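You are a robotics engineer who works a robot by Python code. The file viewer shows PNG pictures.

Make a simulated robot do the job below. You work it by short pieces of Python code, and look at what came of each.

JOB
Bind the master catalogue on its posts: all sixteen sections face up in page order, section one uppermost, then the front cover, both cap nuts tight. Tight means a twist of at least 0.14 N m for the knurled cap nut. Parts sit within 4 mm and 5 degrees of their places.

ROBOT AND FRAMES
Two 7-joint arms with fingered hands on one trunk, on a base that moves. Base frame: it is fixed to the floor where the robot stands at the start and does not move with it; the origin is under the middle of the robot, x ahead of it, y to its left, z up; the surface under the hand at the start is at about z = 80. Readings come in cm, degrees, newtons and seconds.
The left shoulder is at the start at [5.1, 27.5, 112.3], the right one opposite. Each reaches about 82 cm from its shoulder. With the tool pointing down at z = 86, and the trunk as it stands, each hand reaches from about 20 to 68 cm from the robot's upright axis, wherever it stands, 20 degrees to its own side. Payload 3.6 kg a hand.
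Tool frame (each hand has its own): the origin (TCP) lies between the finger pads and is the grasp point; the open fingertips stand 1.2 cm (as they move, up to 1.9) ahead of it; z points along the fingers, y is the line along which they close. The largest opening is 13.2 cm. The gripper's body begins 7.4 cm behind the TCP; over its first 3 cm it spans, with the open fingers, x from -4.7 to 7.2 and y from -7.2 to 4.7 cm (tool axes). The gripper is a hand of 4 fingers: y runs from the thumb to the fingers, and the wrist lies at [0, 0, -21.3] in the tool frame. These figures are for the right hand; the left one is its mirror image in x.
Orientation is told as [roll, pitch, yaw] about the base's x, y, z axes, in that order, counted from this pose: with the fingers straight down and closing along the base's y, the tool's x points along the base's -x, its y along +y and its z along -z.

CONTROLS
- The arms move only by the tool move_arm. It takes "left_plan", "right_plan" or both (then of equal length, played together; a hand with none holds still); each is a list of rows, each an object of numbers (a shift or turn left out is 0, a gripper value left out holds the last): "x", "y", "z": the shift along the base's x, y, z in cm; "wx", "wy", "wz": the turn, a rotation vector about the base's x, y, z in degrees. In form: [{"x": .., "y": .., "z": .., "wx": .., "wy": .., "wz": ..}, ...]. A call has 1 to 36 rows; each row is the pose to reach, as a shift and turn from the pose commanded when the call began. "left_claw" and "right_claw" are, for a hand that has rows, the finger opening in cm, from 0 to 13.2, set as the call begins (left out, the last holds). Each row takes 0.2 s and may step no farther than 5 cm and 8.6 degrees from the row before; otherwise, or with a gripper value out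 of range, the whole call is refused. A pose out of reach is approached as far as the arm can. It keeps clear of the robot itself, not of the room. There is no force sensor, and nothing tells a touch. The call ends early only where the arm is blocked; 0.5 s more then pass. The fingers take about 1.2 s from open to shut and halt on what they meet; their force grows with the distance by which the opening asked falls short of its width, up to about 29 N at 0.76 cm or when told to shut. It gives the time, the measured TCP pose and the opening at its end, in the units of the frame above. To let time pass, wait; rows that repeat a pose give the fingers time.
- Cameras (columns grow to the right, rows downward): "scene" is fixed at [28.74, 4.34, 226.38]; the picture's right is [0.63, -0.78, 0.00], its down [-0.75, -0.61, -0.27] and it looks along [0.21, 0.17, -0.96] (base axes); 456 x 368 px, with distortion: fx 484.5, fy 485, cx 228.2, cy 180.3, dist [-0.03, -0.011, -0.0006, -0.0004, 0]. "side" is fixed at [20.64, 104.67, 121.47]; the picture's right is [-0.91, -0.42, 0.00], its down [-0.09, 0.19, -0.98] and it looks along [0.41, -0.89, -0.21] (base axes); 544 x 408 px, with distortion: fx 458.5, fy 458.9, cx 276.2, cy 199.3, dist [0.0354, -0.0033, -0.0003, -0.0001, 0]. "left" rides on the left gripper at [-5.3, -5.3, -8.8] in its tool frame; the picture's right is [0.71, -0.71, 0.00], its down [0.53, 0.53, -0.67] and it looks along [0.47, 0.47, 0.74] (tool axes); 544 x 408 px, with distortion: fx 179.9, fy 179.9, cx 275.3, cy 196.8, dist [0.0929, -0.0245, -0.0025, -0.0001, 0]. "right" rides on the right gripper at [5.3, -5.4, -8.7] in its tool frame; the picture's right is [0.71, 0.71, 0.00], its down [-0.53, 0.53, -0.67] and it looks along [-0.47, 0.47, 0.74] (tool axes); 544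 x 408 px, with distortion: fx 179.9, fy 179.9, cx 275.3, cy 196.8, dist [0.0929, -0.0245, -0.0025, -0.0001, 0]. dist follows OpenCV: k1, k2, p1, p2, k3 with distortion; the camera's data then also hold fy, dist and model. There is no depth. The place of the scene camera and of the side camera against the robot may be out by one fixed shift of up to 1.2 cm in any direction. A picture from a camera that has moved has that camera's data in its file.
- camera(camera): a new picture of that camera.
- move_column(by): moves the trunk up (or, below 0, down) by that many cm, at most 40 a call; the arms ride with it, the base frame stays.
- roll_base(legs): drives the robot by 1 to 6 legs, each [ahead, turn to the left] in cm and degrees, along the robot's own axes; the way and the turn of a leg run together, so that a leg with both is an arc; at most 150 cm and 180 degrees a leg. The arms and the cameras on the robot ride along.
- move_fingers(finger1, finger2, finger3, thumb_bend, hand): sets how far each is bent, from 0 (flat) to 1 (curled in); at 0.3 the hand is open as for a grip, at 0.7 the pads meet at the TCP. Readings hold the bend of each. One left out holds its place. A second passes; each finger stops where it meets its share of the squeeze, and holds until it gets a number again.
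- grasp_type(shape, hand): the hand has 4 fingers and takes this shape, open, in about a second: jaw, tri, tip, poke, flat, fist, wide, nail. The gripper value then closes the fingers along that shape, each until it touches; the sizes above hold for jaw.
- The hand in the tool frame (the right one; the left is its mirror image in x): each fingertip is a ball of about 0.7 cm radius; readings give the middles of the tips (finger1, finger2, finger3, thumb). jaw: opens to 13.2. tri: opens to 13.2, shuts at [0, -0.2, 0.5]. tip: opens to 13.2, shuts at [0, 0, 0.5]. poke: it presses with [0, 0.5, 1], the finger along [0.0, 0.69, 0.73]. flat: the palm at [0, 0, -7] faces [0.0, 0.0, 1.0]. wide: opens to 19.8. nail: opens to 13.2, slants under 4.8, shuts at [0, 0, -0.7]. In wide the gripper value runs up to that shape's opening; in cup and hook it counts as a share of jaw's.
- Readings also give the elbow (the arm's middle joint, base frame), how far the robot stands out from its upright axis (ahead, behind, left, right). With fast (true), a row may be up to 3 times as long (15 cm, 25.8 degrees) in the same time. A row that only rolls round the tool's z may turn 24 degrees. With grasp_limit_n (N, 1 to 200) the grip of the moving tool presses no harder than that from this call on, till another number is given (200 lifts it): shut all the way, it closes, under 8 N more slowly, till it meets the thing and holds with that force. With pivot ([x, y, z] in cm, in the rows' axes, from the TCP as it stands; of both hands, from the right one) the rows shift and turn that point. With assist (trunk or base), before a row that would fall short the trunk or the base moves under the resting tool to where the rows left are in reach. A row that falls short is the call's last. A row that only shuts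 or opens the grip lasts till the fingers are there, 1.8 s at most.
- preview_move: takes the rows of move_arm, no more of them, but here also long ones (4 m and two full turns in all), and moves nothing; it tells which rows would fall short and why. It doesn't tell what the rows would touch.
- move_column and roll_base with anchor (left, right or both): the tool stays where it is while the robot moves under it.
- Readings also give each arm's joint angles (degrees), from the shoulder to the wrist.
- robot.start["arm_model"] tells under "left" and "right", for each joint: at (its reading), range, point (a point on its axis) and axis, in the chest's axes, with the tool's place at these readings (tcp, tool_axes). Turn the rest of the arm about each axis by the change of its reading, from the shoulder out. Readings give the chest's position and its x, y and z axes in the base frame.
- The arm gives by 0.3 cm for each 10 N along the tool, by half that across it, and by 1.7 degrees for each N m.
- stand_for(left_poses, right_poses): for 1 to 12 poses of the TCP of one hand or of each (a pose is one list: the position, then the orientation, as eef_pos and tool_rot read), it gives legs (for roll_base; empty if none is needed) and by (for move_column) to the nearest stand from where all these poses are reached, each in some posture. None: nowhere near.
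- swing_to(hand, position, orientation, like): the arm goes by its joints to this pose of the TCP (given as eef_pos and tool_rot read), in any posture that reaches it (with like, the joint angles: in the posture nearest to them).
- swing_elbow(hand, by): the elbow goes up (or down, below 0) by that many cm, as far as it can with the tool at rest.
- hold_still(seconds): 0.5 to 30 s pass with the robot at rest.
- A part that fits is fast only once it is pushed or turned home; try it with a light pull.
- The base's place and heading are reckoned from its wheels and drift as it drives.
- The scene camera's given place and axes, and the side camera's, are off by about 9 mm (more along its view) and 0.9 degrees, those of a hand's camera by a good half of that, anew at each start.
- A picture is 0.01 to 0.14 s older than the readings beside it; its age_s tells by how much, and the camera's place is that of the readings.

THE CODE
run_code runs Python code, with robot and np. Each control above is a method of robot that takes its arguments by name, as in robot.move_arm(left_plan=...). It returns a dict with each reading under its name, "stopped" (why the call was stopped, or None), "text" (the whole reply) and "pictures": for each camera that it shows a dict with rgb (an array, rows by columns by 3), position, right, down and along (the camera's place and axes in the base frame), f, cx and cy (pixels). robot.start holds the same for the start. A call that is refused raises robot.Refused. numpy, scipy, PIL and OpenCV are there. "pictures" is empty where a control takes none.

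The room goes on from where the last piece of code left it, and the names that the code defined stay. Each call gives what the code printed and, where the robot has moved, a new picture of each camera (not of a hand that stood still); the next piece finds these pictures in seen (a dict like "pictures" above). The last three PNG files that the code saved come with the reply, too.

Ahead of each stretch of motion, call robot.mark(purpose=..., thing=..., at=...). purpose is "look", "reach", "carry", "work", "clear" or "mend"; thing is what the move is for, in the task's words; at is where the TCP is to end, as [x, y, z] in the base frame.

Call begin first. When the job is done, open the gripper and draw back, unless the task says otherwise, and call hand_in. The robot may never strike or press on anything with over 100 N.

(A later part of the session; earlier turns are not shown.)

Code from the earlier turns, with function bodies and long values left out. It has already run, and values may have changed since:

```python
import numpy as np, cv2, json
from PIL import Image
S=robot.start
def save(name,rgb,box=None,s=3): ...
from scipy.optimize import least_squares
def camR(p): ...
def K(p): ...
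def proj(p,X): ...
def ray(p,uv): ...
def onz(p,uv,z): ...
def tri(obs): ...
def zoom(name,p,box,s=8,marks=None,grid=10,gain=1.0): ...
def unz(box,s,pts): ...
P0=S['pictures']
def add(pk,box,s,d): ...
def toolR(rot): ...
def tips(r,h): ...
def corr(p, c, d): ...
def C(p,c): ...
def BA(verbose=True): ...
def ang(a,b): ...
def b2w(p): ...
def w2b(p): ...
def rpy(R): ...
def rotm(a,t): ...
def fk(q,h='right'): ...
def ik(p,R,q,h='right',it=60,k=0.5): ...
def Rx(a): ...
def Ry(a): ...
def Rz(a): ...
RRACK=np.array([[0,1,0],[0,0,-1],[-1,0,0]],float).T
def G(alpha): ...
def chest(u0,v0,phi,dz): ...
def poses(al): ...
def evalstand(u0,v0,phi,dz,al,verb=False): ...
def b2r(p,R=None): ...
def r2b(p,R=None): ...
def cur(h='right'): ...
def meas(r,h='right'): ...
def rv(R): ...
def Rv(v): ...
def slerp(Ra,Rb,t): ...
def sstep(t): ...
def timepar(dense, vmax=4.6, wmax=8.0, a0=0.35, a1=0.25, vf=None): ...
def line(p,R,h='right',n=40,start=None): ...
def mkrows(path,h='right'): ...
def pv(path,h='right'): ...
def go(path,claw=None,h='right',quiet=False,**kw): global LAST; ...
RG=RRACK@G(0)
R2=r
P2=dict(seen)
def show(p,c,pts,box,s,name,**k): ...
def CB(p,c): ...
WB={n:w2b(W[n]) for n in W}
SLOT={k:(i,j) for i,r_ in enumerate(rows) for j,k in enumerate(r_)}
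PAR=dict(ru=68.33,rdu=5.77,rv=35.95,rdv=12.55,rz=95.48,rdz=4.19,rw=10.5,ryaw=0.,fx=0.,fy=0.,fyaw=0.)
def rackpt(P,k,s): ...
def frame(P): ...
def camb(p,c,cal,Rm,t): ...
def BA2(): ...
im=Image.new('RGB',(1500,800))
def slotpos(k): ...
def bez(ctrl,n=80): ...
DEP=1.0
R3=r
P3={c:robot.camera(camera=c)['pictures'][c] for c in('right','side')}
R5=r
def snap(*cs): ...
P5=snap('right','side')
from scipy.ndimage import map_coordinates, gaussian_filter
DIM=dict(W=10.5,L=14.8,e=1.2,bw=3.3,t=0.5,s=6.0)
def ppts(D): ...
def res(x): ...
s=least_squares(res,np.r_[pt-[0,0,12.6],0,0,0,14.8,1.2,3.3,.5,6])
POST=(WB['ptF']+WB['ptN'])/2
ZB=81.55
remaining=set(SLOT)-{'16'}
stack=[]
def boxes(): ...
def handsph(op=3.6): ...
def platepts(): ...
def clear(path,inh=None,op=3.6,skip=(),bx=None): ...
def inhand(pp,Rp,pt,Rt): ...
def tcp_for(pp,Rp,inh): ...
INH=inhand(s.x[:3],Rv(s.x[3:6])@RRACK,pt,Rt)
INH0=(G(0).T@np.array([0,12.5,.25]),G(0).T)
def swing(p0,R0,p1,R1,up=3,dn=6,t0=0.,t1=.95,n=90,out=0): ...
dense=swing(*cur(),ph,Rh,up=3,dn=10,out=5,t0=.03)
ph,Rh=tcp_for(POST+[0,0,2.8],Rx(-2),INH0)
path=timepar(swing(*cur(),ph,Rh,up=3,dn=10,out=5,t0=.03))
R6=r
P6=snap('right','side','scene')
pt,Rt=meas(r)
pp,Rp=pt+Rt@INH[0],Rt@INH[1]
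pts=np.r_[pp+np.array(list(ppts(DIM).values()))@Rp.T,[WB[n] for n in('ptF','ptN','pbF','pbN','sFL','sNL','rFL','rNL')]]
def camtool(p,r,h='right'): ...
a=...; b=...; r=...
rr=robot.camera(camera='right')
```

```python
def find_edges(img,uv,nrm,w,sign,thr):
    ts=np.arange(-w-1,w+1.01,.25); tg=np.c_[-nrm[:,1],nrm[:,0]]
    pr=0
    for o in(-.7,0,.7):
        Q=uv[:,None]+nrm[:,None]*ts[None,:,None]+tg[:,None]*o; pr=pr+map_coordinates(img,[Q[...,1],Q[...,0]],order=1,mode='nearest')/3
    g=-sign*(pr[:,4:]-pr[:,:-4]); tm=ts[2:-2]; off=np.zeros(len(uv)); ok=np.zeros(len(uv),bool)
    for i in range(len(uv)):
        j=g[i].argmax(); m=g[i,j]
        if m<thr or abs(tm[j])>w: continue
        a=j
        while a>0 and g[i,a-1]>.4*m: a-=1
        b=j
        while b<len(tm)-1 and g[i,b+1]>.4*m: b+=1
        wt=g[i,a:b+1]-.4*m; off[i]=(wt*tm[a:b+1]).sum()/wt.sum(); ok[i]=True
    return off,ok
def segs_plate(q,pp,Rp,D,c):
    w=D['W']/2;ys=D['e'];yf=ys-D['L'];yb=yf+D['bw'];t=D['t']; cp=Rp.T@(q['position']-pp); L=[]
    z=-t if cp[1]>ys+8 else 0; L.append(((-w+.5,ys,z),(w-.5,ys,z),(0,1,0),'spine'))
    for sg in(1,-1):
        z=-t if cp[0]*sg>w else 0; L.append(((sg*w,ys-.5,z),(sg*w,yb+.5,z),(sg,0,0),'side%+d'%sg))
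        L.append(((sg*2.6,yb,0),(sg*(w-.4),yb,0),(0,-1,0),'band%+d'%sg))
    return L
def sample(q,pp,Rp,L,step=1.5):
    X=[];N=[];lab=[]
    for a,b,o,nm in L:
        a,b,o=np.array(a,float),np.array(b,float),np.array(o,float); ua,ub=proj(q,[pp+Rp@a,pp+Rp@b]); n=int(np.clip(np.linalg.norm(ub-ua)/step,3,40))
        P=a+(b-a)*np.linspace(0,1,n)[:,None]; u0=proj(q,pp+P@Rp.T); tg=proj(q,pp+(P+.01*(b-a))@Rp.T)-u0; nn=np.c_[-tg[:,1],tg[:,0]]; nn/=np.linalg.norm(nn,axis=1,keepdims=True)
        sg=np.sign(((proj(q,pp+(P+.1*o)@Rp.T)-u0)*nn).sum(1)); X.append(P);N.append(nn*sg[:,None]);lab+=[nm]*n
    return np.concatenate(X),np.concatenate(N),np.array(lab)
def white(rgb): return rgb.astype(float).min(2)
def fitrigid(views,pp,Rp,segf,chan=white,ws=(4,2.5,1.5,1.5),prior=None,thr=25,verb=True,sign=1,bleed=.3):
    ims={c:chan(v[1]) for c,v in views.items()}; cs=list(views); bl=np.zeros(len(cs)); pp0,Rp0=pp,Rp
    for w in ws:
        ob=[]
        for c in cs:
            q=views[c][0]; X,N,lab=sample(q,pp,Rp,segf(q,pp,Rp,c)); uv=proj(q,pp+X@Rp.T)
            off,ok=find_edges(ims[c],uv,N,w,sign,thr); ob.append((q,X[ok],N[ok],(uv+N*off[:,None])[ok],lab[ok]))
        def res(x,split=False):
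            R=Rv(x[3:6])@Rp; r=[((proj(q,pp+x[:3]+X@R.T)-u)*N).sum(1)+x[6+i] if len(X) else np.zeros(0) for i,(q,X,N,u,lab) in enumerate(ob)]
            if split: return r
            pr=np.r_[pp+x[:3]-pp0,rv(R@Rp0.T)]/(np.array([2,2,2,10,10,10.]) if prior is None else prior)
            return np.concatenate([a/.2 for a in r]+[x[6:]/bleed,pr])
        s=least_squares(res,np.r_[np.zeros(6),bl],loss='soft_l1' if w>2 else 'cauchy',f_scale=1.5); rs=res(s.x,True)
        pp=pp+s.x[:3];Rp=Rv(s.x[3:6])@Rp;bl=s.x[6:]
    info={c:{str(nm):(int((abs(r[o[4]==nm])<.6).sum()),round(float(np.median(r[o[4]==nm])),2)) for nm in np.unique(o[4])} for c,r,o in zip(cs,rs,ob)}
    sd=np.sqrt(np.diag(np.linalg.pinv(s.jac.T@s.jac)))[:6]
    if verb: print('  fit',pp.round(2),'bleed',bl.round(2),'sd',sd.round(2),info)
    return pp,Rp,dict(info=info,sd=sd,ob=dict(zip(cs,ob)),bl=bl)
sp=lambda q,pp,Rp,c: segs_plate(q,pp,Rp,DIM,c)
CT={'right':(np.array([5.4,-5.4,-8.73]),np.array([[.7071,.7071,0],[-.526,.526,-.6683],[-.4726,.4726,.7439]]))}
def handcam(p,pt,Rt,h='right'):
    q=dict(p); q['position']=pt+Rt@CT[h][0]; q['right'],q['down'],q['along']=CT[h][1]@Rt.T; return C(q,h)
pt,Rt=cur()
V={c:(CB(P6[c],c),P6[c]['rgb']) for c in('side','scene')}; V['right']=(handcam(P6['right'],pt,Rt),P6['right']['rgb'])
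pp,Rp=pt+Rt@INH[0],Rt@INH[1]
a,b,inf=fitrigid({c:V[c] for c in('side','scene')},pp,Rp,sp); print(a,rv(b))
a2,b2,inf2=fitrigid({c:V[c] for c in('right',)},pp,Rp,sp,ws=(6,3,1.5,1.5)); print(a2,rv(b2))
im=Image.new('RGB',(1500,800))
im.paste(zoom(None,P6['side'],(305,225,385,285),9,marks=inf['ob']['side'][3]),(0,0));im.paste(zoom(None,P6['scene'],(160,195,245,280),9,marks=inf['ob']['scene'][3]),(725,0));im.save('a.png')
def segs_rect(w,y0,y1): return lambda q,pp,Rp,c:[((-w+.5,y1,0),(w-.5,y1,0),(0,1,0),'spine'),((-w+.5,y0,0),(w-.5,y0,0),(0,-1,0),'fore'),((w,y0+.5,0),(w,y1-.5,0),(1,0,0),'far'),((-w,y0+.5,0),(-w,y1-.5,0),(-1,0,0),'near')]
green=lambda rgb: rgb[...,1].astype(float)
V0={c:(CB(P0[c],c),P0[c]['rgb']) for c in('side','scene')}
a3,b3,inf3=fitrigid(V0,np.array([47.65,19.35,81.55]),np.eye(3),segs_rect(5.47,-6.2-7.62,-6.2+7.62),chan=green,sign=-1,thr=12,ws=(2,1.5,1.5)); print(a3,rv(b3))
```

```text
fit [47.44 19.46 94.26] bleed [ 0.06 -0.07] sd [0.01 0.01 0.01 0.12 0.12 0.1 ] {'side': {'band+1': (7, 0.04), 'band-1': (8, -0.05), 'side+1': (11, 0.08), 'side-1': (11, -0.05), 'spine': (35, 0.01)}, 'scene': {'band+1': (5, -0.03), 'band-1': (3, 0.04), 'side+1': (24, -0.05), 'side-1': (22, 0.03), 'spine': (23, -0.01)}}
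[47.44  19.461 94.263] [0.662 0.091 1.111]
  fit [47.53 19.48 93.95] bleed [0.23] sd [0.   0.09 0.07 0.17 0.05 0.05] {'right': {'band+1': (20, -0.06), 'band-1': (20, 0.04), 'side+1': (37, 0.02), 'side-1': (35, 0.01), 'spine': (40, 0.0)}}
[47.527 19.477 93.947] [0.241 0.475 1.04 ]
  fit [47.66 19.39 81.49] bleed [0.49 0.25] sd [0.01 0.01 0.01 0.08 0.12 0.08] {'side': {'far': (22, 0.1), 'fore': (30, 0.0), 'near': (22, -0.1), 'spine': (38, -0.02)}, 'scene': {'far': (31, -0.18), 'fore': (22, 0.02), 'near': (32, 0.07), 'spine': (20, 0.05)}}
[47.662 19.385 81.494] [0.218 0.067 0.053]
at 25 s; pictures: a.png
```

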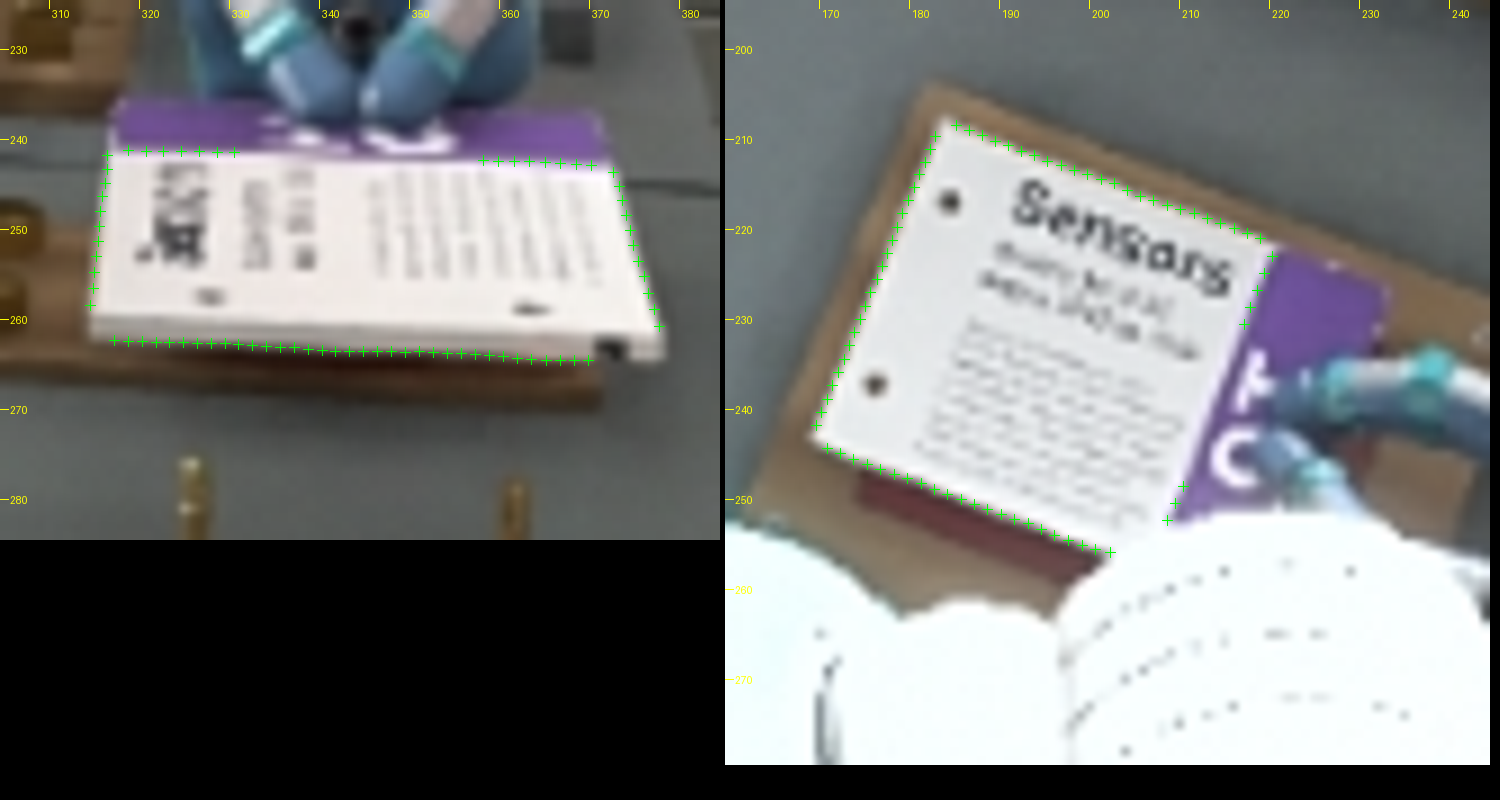

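```python
def blob(img,uv,r=3.0,dark=True):
    uv=np.array(uv,float)
    for _ in range(4):
        g=np.arange(-r,r+.01,.25);X,Y=np.meshgrid(g,g);I=map_coordinates(img,[Y+uv[1],X+uv[0]],order=1);m=X**2+Y**2<=r*r
        I=-I if dark else I; bg=np.median(I[m&(X**2+Y**2>(r-.7)**2)]); w=np.clip(I-bg-.3*(I[m].max()-bg),0,None)*m
        uv=uv+np.array([(w*X).sum(),(w*Y).sum()])/w.sum()
    return uv
for c in('scene','side','right'):
    aa,bb=(a,b) if c!='right' else (a2,b2)
    for x in(3,-3):
        u0=proj(V[c][0],aa+bb@np.array([x,0,0]))[0]; u=blob(white(V[c][1]),u0,3.2 if c!='right' else 4)
        d=ray(V[c][0],u)[0];o=V[c][0]['position'];n=bb[:,2];X=o+d*((aa-o)@n)/(d@n); print(c,x,(u-u0).round(2),(bb.T@(X-aa)).round(2))
q=V0['side'][0]
for im in(P0['side']['rgb'],P6['side']['rgb']):
  for n in 'FN':
    o=[]
    for z in np.arange(82.5,90.6,1.0):
        X=np.array([47.655+(3 if n=='F' else -3),19.36,z]);u=proj(q,X)[0];ts=np.arange(-4,4.01,.25)
        pr=np.array([map_coordinates(im[...,k].astype(float),[ts*0+u[1],ts+u[0]],order=1) for k in range(3)]).T
        bg=(pr[:3].mean(0)+pr[-3:].mean(0))/2; w=np.linalg.norm(pr-bg,axis=1); w=np.clip(w/np.percentile(w,80),0,1); w[w<.3]=0
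        o.append((round(float((w*ts).sum()/w.sum()),2),round(float(w.sum()*.25*.17),2)))
    print(n,o)
```

```text
scene 3 [0.05 0.03] [ 3.   -0.02 -0.  ]
scene -3 [ 0.05 -0.03] [-2.98 -0.01  0.  ]
side 3 [-0.3   5.83] [ 3.01  3.02 -0.  ]
side -3 [-0.65  6.03] [-2.71  3.1   0.  ]
right 3 [0.19 0.02] [ 3.02 -0.01  0.  ]
right -3 [0.32 0.26] [-2.96 -0.08  0.  ]
F [(-0.24, 0.63), (-0.05, 0.63), (0.08, 0.67), (-0.01, 0.64), (0.13, 0.66), (-0.18, 0.78), (0.09, 0.51), (0.34, 0.53), (0.34, 0.66)]
N [(-0.12, 0.66), (-0.04, 0.68), (0.15, 0.67), (0.14, 0.63), (0.17, 0.65), (0.38, 0.64), (0.1, 0.46), (0.28, 0.56), (0.13, 0.61)]
F [(-0.27, 0.7), (-0.16, 0.69), (0.05, 0.67), (0.09, 0.64), (0.15, 0.59), (-0.05, 1.12), (-0.21, 0.57), (0.21, 0.53), (0.3, 0.63)]
N [(-0.38, 0.74), (-0.15, 0.73), (-0.18, 0.67), (0.08, 0.58), (0.26, 0.54), (0.21, 1.18), (-0.0, 0.76), (0.19, 0.59), (0.18, 0.64)]
at 25 s; pictures: none, as the robot has not moved
```

```python
POST=np.array([47.62,19.36,90.77])
def ih_from(pp,Rp): return inhand(pp,Rp,*cur())
INH=ih_from(a,b)
def measure(inh,verb=True,ws=(3,2,1.5)):
    global PM
    PM=snap('side','scene','right'); pt,Rt=cur()
    V={c:(CB(PM[c],c),PM[c]['rgb']) for c in('side','scene')}
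    a,b,inf=fitrigid(V,pt+Rt@inh[0],Rt@inh[1],sp,verb=verb,ws=ws)
    print('  holes-post',(a-POST).round(2),'rot',rv(b).round(1)); return a,b,inf
def look(name='a.png',inf=None):
    im=Image.new('RGB',(1290,560))
    im.paste(zoom(None,PM['side'],(300,225,390,337),5,marks=None if inf is None else inf['ob']['side'][3]),(0,0));im.paste(zoom(None,PM['scene'],(160,195,250,280),4.5,marks=None if inf is None else inf['ob']['scene'][3]),(455,0));im.paste(zoom(None,PM['right'],(210,85,350,235),3),(865,0));im.save(name)
r=go(timepar(line(*tcp_for(POST+[0,0,.9],Rx(-2),INH)),vmax=1.5))
a,b,inf=measure(INH); look()
```

```text
t 26.8 n 4 at [47.49  6.73 91.9 ] err [-0.1   0.07  0.15] [-0.1  0.   0.2] w 0.65 q [-44.4, 16.6, 12.5, 87.9, 128.8, -74.6, 6.7]
  fit [47.59 19.28 91.63] bleed [ 0.03 -0.07] sd [0.01 0.01 0.01 0.12 0.14 0.1 ] {'side': {'band+1': (7, 0.17), 'band-1': (8, -0.04), 'side+1': (13, 0.04), 'side-1': (14, -0.05), 'spine': (34, -0.01)}, 'scene': {'band+1': (5, -0.0), 'band-1': (2, 0.07), 'side+1': (23, -0.06), 'side-1': (20, 0.04), 'spine': (22, 0.0)}}
  holes-post [-0.03 -0.08  0.86] rot [-2.5  0.1  0.2]
at 27 s; pictures: scene, right, side, a.png
```

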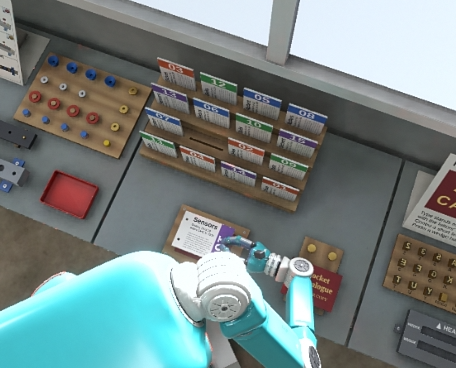

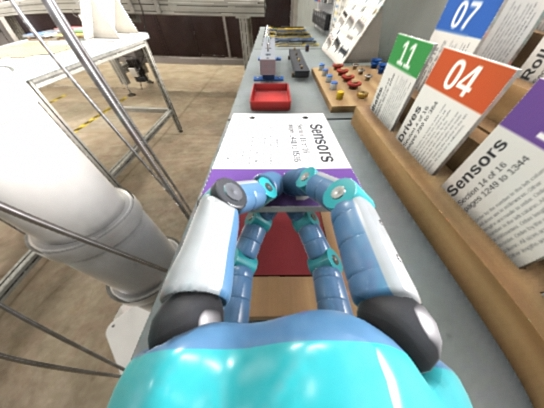

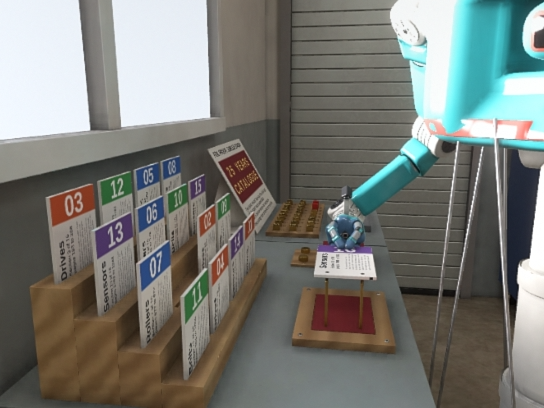

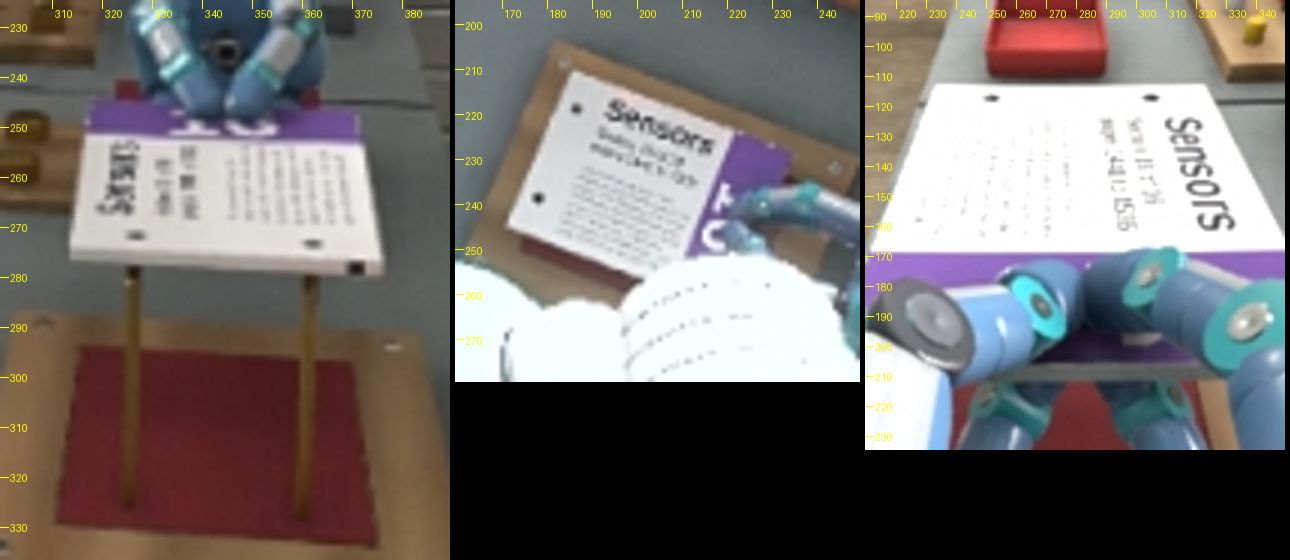

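```python
INH=ih_from(a,b)
def plate_path(keys,inh,n=20):
    # keys: list of (pos, R) of the plate; returns dense tcp path starting at current command
    d=[];st=cur()
    for pp,Rp in keys:
        e=tcp_for(pp,Rp,inh); d+=line(*e,start=st,n=n); st=e
    return d
r=go(timepar(plate_path([(POST+[0,0,.7],Rx(-2.5)),(POST+[0,0,-.7],Rx(-2.5))],INH),vmax=.6,a0=.5,a1=.5))
a,b,inf=measure(INH); look(); print(r['right_fingertips'])
```

```text
t 28.1 n 4 at [47.44  6.9  90.39] err [-0.14  0.15  0.19] [-0.1  0.  -0.1] w 0.68 q [-42.4, 15.9, 12.3, 83.9, 128.5, -75.4, 4.7]
  fit [47.74 19.41 90.05] bleed [ 0.05 -0.06] sd [0.01 0.01 0.01 0.13 0.13 0.1 ] {'side': {'band+1': (7, 0.04), 'band-1': (8, -0.07), 'side+1': (14, 0.07), 'side-1': (15, -0.05), 'spine': (34, 0.01)}, 'scene': {'band+1': (5, 0.01), 'band-1': (1, 0.06), 'side+1': (23, -0.05), 'side-1': (19, 0.07), 'spine': (22, 0.01)}}
  holes-post [ 0.12  0.05 -0.72] rot [-2.4 -0.  -0.2]
[[0.93, -0.03, 0.42], [0.02, 0.76, 0.43], [-0.81, -0.04, 0.49], [0.02, -0.81, 0.38]]
at 28 s; pictures: scene, right, side, a.png
```

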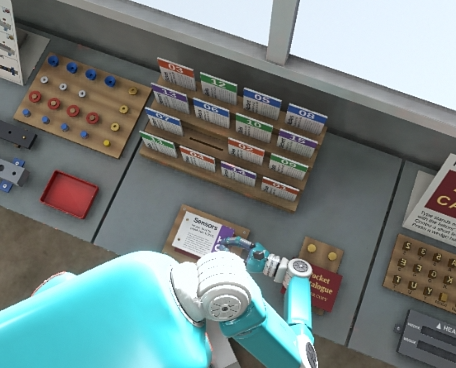

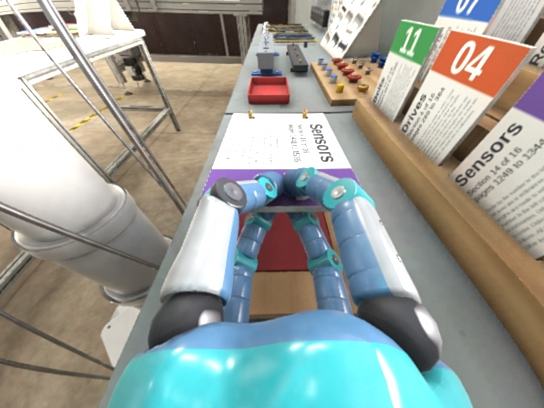

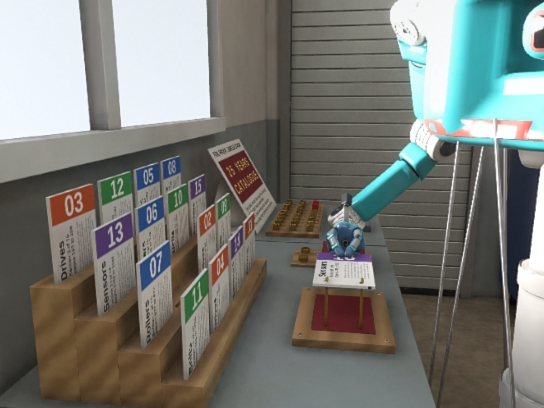

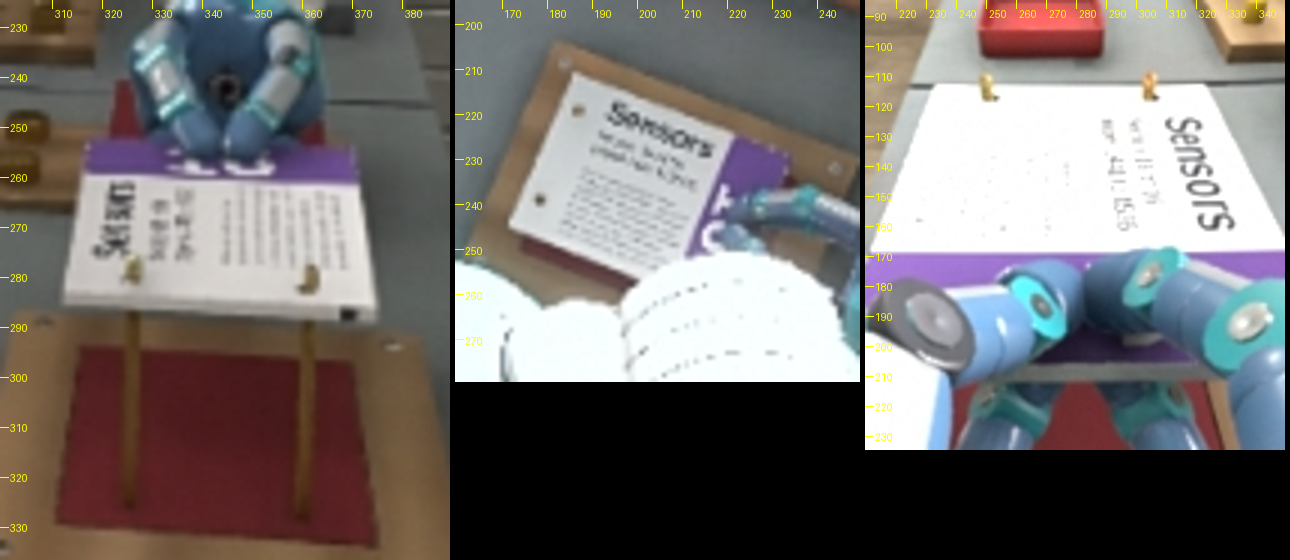

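```python
INH=ih_from(a,b)
path=timepar(plate_path([(POST+[0.02,0,-1.5],Rx(-3)),(np.r_[POST[0]+.03,POST[1],83.9],Rx(-8))],INH),vmax=1.6,a0=.4,a1=.35)
print(clear(path,None,op=2.6), path[-1][0])
r=go(path)
a,b,inf=measure(INH); print(r['right_fingertips']); 
zoom('a.png',PM['side'],(280,220,410,360),5)
```

```text
[(3.5, 'cover', 'hand'), (2.9, 'cover', 'hand'), (1.7, 'jig', 'hand'), (0.8, 'jig', 'hand'), (0.3, 'jig', 'hand')] [47.548  6.77  85.285]
t 29.6 n 5 at [47.46  6.98 85.33] err [-0.09  0.21  0.04] [-0.1  0.2  0. ] w 0.65 q [-38.1, 15.8, 11.1, 75.3, 124.5, -73.5, 1.3]
  fit [47.65 19.38 83.85] bleed [ 0.02 -0.08] sd [0.01 0.01 0.01 0.14 0.15 0.11] {'side': {'band+1': (6, -0.1), 'band-1': (6, 0.09), 'side+1': (19, 0.08), 'side-1': (20, -0.06), 'spine': (35, -0.02)}, 'scene': {'band+1': (5, -0.04), 'side+1': (21, -0.11), 'side-1': (16, 0.12), 'spine': (19, 0.01)}}
  holes-post [ 0.03  0.02 -6.92] rot [-8.   0.2  0.1]
[[0.93, -0.03, 0.42], [0.02, 0.76, 0.43], [-0.81, -0.04, 0.49], [0.02, -0.81, 0.38]]
at 30 s; pictures: scene, right, side, a.png
```

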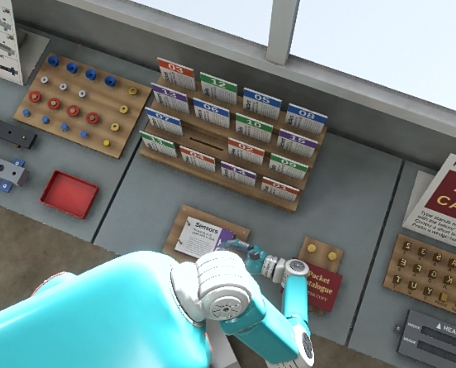

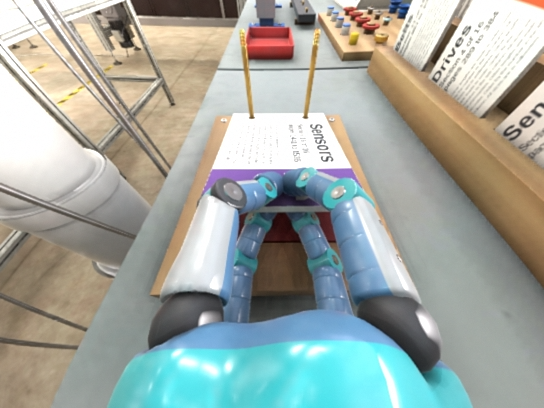

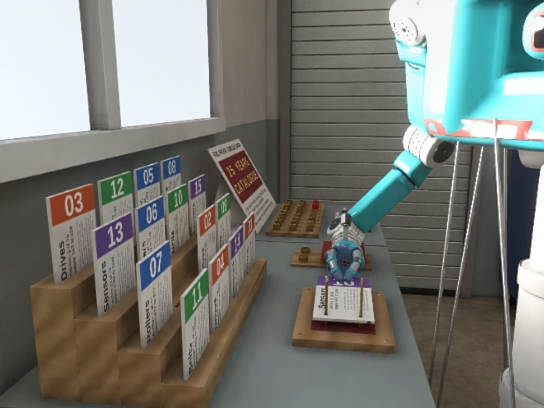

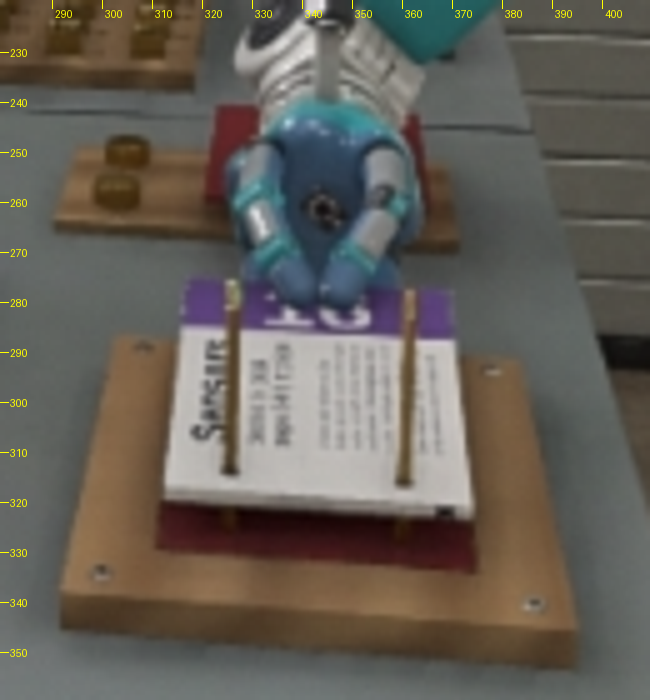

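```python
p0,R0=cur()
robot.mark(purpose="clear",thing="section 16",at=list(b2r(p0+[0,-4.5,1]).round(1)))
r=go([(p0,R0)],claw=2.2)
PM=snap('side'); i1=zoom(None,PM['side'],(290,250,400,350),5)
r=go(timepar(line(p0+[0,-4.5,1.0],R0),vmax=2,a0=.4,a1=.5))
PM=snap('side','scene','right'); i2=zoom(None,PM['side'],(290,250,400,350),5)
im=Image.new('RGB',(1110,500));im.paste(i1,(0,0));im.paste(i2,(555,0));im.save('a.png')
def checkstack(n,verb=False):
    V={c:(CB(PM[c],c),PM[c]['rgb']) for c in('side','scene')}
    a,b,inf=fitrigid(V,np.array([47.65,19.36,ZB+.5*n]),np.eye(3),sp,verb=verb,ws=(3,2,1.5)); print('  top section',(a-[47.65,19.36,ZB+.5*n]).round(2),rv(b).round(1)); return a,b,inf
checkstack(1,True);
```

```text
t 30.7 n 1 at [47.46  6.96 85.36] err [-0.08  0.19  0.07] [-0.   0.2  0. ] w 2.46 q [-38.1, 15.8, 11.2, 75.3, 124.5, -73.6, 1.3]
t 32.0 n 4 at [47.67  2.43 86.53] err [0.12 0.16 0.24] [-0.   0.2  0. ] w 2.44 q [-40.5, 18.5, 14.0, 73.1, 127.0, -78.8, 0.1]
  fit [47.57 19.16 82.32] bleed [-0.17 -0.09] sd [0.01 0.01 0.01 0.19 0.24 0.11] {'side': {'band+1': (6, 0.03), 'side+1': (15, 0.01), 'side-1': (15, -0.0), 'spine': (15, 0.04)}, 'scene': {'band+1': (4, 0.06), 'band-1': (1, 0.03), 'side+1': (22, -0.01), 'side-1': (14, -0.01), 'spine': (18, 0.03)}}
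  top section [-0.08 -0.2   0.27] [-0.1  3.2 -0.2]
at 32 s; pictures: scene, right, side, a.png
```

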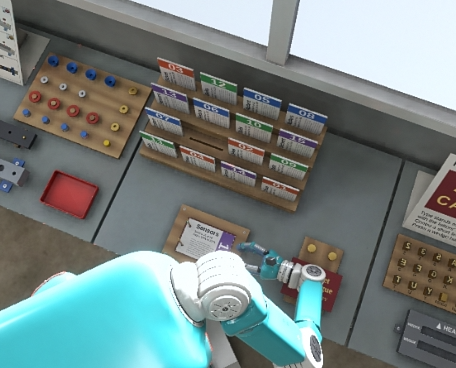

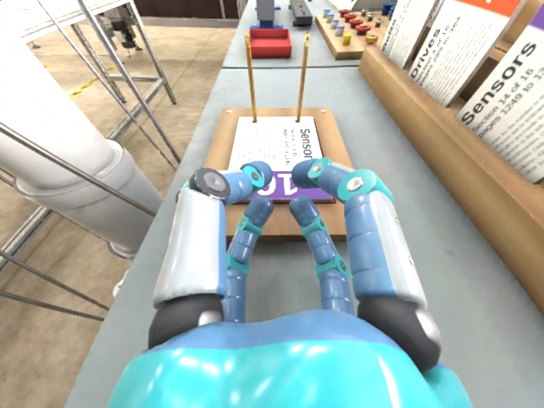

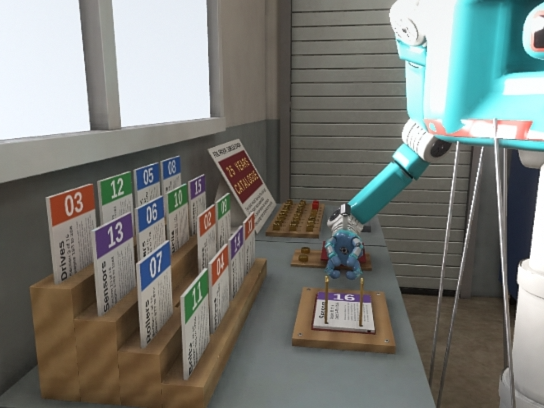

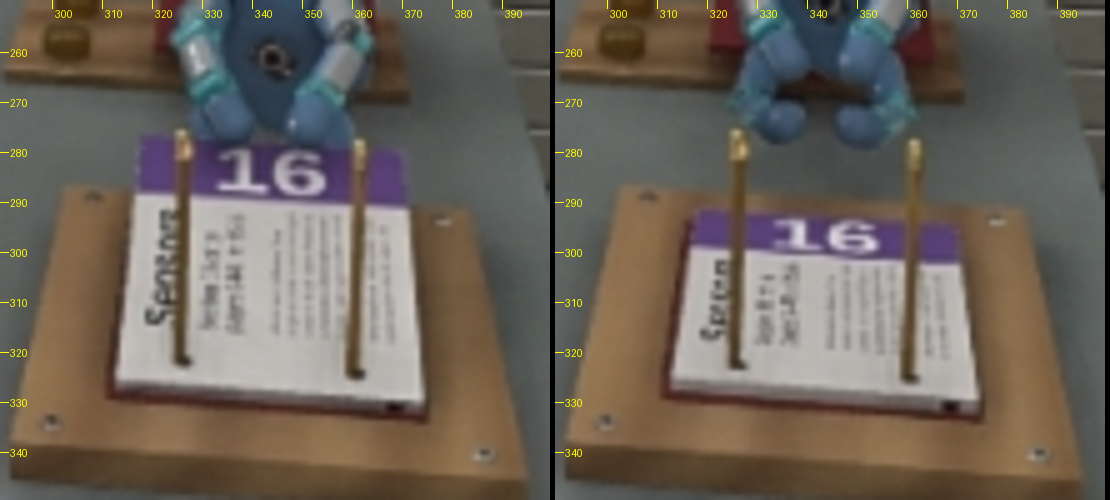

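```python
stack=['16']
def linepts(img,xs,y0,y1,sign):
    o=[]
    for x in xs:
        ya,yb=int(y0(x)),int(y1(x)); pr=img[ya:yb,x-1:x+2].mean(1); g=sign*np.diff(pr); j=g.argmax(); a_=max(j-1,0); w=np.clip(g[a_:j+2],0,None); o.append((x,ya+.5+(w*np.arange(a_,a_+len(w))).sum()/w.sum()))
    return np.array(o)
im=Image.new('RGB',(1500,900))
im.paste(zoom(None,P0['scene'],(200,0,380,130),4,grid=20),(0,0));im.paste(zoom(None,P0['side'],(0,90,240,200),3.2,grid=20),(725,0));im.paste(zoom(None,P2['right'],(0,270,544,408),2.7,grid=20),(0,525));im.save('a.png')
```

```text
at 32 s; pictures: a.png
```

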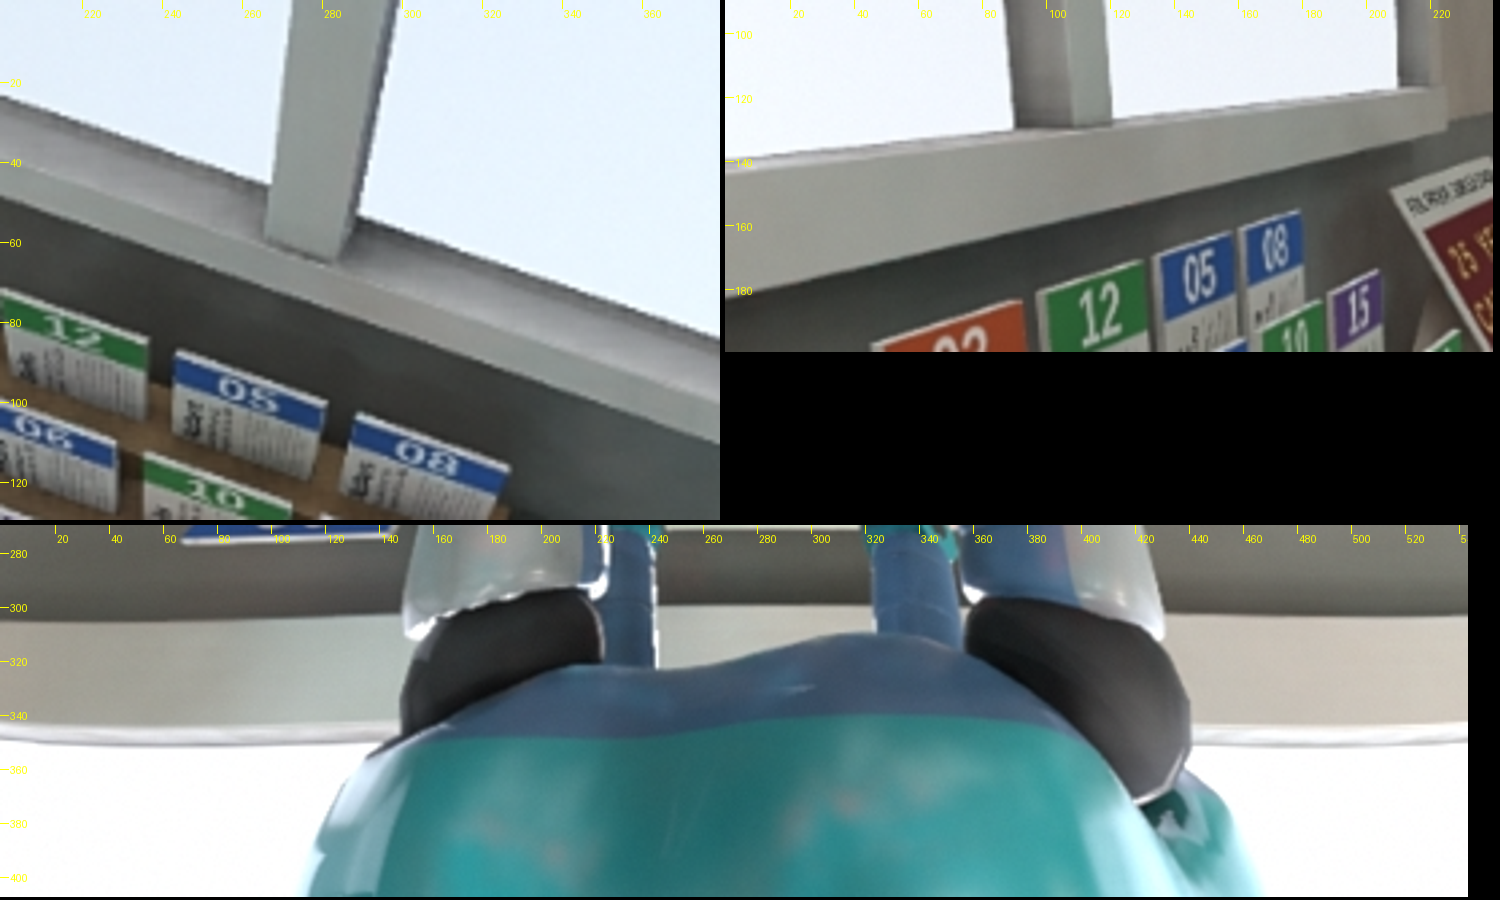

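```python
def ramp(x,t0,t1):
    y=np.clip((x-t0)/(t1-t0),0,1); return .5*y+.5*sstep(y)
def curve(ctrl,R0,R1,t0=0,t1=1,n=90):
    pts=bez(ctrl,n); s_=np.r_[0,np.cumsum(np.linalg.norm(np.diff(pts,axis=0),axis=1))]; s_/=s_[-1]
    return [(p,slerp(R0,R1,ramp(x,t0,t1))) for p,x in zip(pts,s_)]
def grasp_pose(k,tilt=0):
    return slotpos(k)-[0,0,DEP+.1],Ry(-tilt)@RG
def plan_reach(k,withdraw=True,tilt=0):
    p0,R0=cur(); g,Rg=grasp_pose(k,tilt); d=[]
    if withdraw: d=line(p0+[0,-2.8,.6],R0,n=10); p0=d[-1][0]
    top=g+[0,0,3.5]; best=None
    for h in(8,11,14,18,22):
        dense=d+curve([p0,p0+[0,-3.5,2.5],p0+[0,-2,10],top+[-2,0,h],top+[0,0,h*.5],top],R0,Rg,.04,.9)+line(g,Rg,start=(top,Rg),n=10)
        path=timepar(dense,vf=lambda p,x:2.0 if np.linalg.norm(p-g)<5 or (withdraw and x<.09) else 4.6,a0=.5,a1=.34)
        c=clear(dense[len(d)+6:-10:2],None,op=3.6,skip=('sill','wall','cover','jig','table','stack')); m=min(c)
        if m[0]>1.0: break
    return path,m,h
def plan_carry(k,inh,hover=2.0):
    p0,R0=cur(); ph,Rh=tcp_for(POST+[0,0,hover],Rx(-2.5),inh); i,j=SLOT[k]
    for lift,up in((5,4),(5,8),(6.5,8),(8,8),(9.5,8),(11,6),(12.5,5),(14,5),(16,5)):
      for t0 in (.06,.15):
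        p1=p0+[0,0,lift]
        c2=curve([p1,p1+[0,0,up],p1+[-12,0,up],ph+[0,0,11],ph],R0,Rh,t0,.93)
        dense=line(p1,R0,n=10)+c2
        c=clear(c2[2:-4:2],inh,op=.8,skip=('sill','wall')+tuple('step%d'%a for a in range(i+1,4))+tuple(q for q in remaining if SLOT[q][0]>i)); m=min(c)
        c_b=min(clear(c2[2:-4:2],inh,op=.8))
        if m[0]>1.3 and c_b[0]>0.5: 
            return timepar(dense,vf=lambda p,x:3.0 if p[2]<p0[2]+4 and x<.1 else 4.6,a0=.34,a1=.25),(m,c_b),(lift,up,t0)
    raise RuntimeError(str((m,c_b)))
def okpv(path,h='right'):
    t=pv(path,h)
    if not t.startswith('every row is in reach'): print(t); raise RuntimeError('preview')
path,m,h=plan_reach('15',withdraw=False); print(len(path),m,h); okpv(path)
robot.mark(purpose="reach",thing="section 15",at=list(b2r(path[-1][0]).round(1)))
r=go(path,claw=3.6)
PM=snap('side','scene','right')
q=handcam(PM['right'],*cur()); zoom('a.png',PM['right'],(0,40,544,340),2.2,grid=20,marks=proj(q,[WB[k+s] for k in remaining for s in 'LR' if abs(SLOT[k][1]-3)<2]))
```

```text
20 (1.7, '08', 'hand') 8
t 36.2 n 20 at [ 80.28  -1.65 102.98] err [0.07 0.09 0.09] [0.1 0.3 0.1] w 3.83 q [-9.9, 84.0, -5.3, 89.9, 84.5, -75.3, -0.9]
at 36 s; pictures: scene, right, side, a.png
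```

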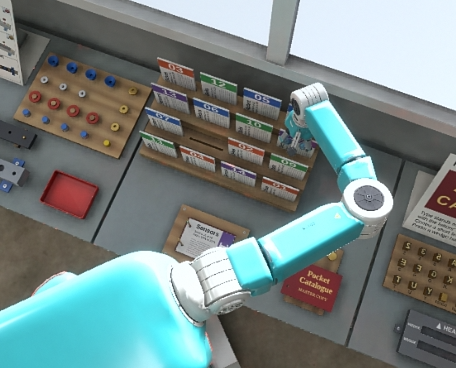

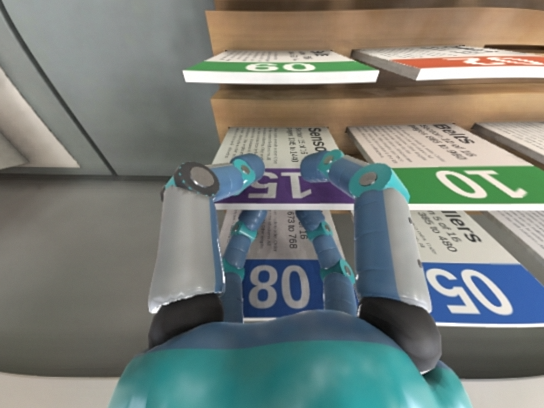

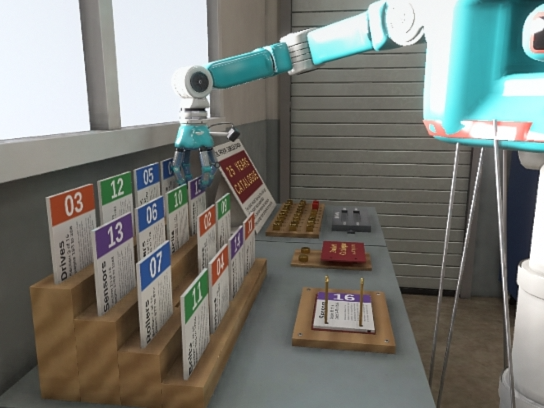

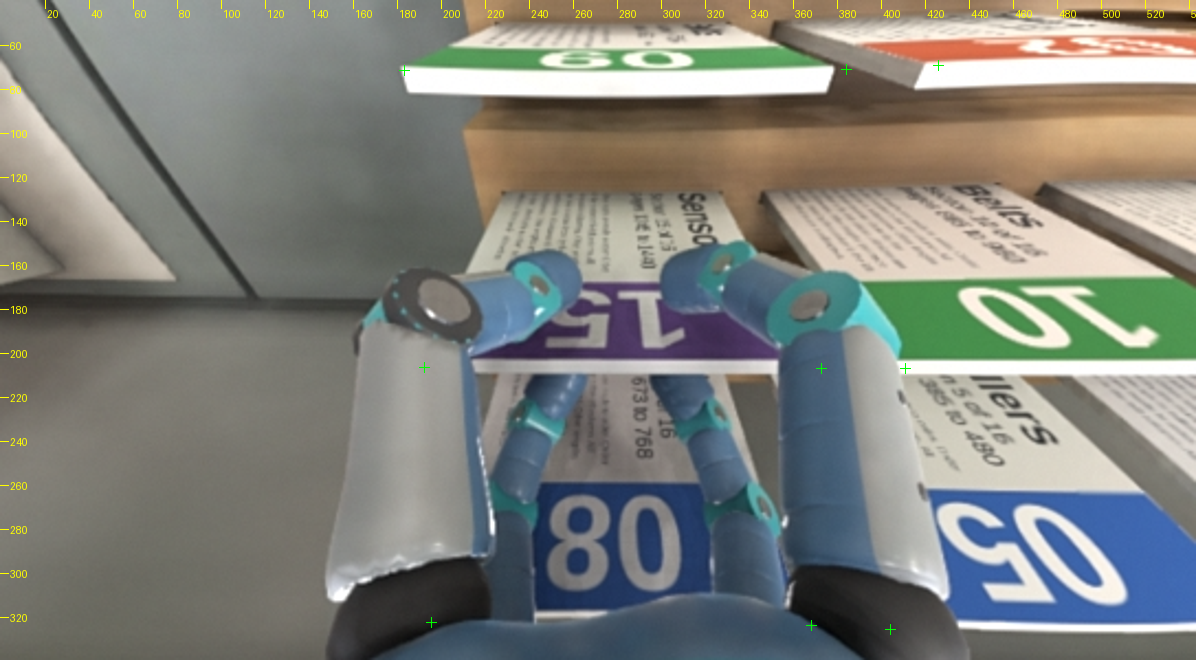

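```python
def grip(k):
    r=go([cur()],claw=0,quiet=True); w=r['right_gripper_width']; print(k,'grip',w,r['right_bend'])
    if not .55<w<1.2: raise RuntimeError('grip')
def carry(k,inh):
    remaining.discard(k)
    path,m,par=plan_carry(k,inh); print('  carry',len(path),m,par); okpv(path)
    robot.mark(purpose="carry",thing="section %d"%int(k),at=list(b2r([47.6,6.8,ZB+.5*len(stack)+3.8]).round(1)))
    r=go(path); return r
INHS={'16':INH}
grip('15'); carry('15',INH)
a,b,inf=measure(INH,ws=(5,3,2,1.5)); look(inf=inf)
```

```text
15 grip 0.5 [0.67, 0.68, 0.68, 0.68]
Traceback (most recent call last):
  File "code31", line 11, in <module>
    grip('15'); carry('15',INH)
    ~~~~^^^^^^
  File "code31", line 4, in grip
    if not .55<w<1.2: raise RuntimeError('grip')
                      ^^^^^^^^^^^^^^^^^^^^^^^^^^
RuntimeError: grip
at 38 s; pictures: scene, right, side
```

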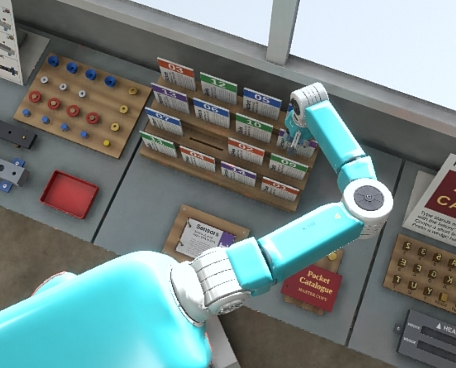

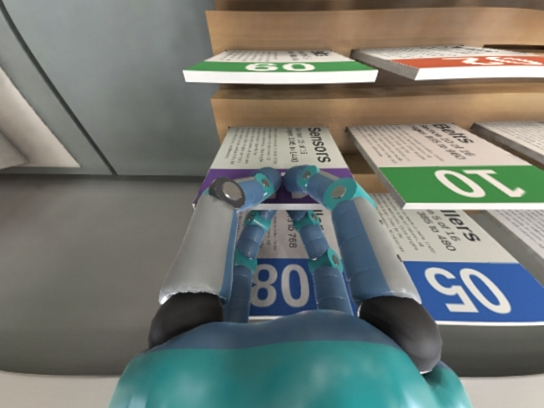

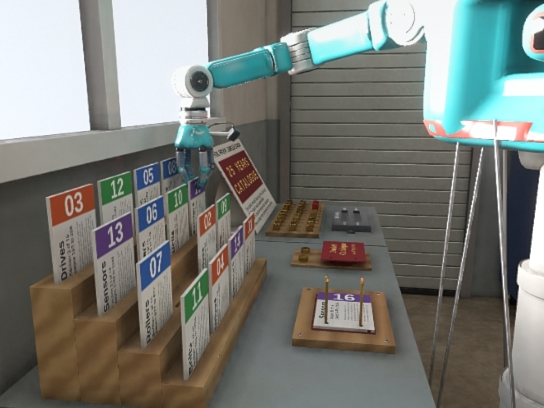

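```python
def grip(k):
    r=go([cur()],claw=0,quiet=True); w=r['right_gripper_width']; print(k,'grip',w,r['right_bend'])
    if not .66<np.mean(r['right_bend'])<.693: raise RuntimeError('grip')
carry('15',INH)
a,b,inf=measure(INH,ws=(5,3,2,1.5)); look(inf=inf)
```

```text
carry 21 ((1.7, '09', 'plate'), (1.7, '09', 'plate')) (8, 8, 0.06)
t 42.6 n 21 at [47.48  6.89 93.08] err [-0.04  0.2   0.14] [ 0.1  0.2 -0. ] w 0.53 q [-44.7, 11.7, 18.1, 91.6, 123.0, -78.0, 12.0]
  fit [47.38 19.44 93.03] bleed [-0.2  -0.23] sd [0.01 0.01 0.01 0.13 0.12 0.12] {'side': {'band+1': (7, -0.08), 'band-1': (8, 0.08), 'side+1': (12, 0.03), 'side-1': (13, -0.08), 'spine': (31, 0.01)}, 'scene': {'band+1': (5, -0.05), 'band-1': (2, 0.14), 'side+1': (23, -0.03), 'side-1': (21, 0.04), 'spine': (23, 0.01)}}
  holes-post [-0.24  0.08  2.26] rot [-0.9  0.5  0.1]
at 43 s; pictures: scene, right, side, a.png
```

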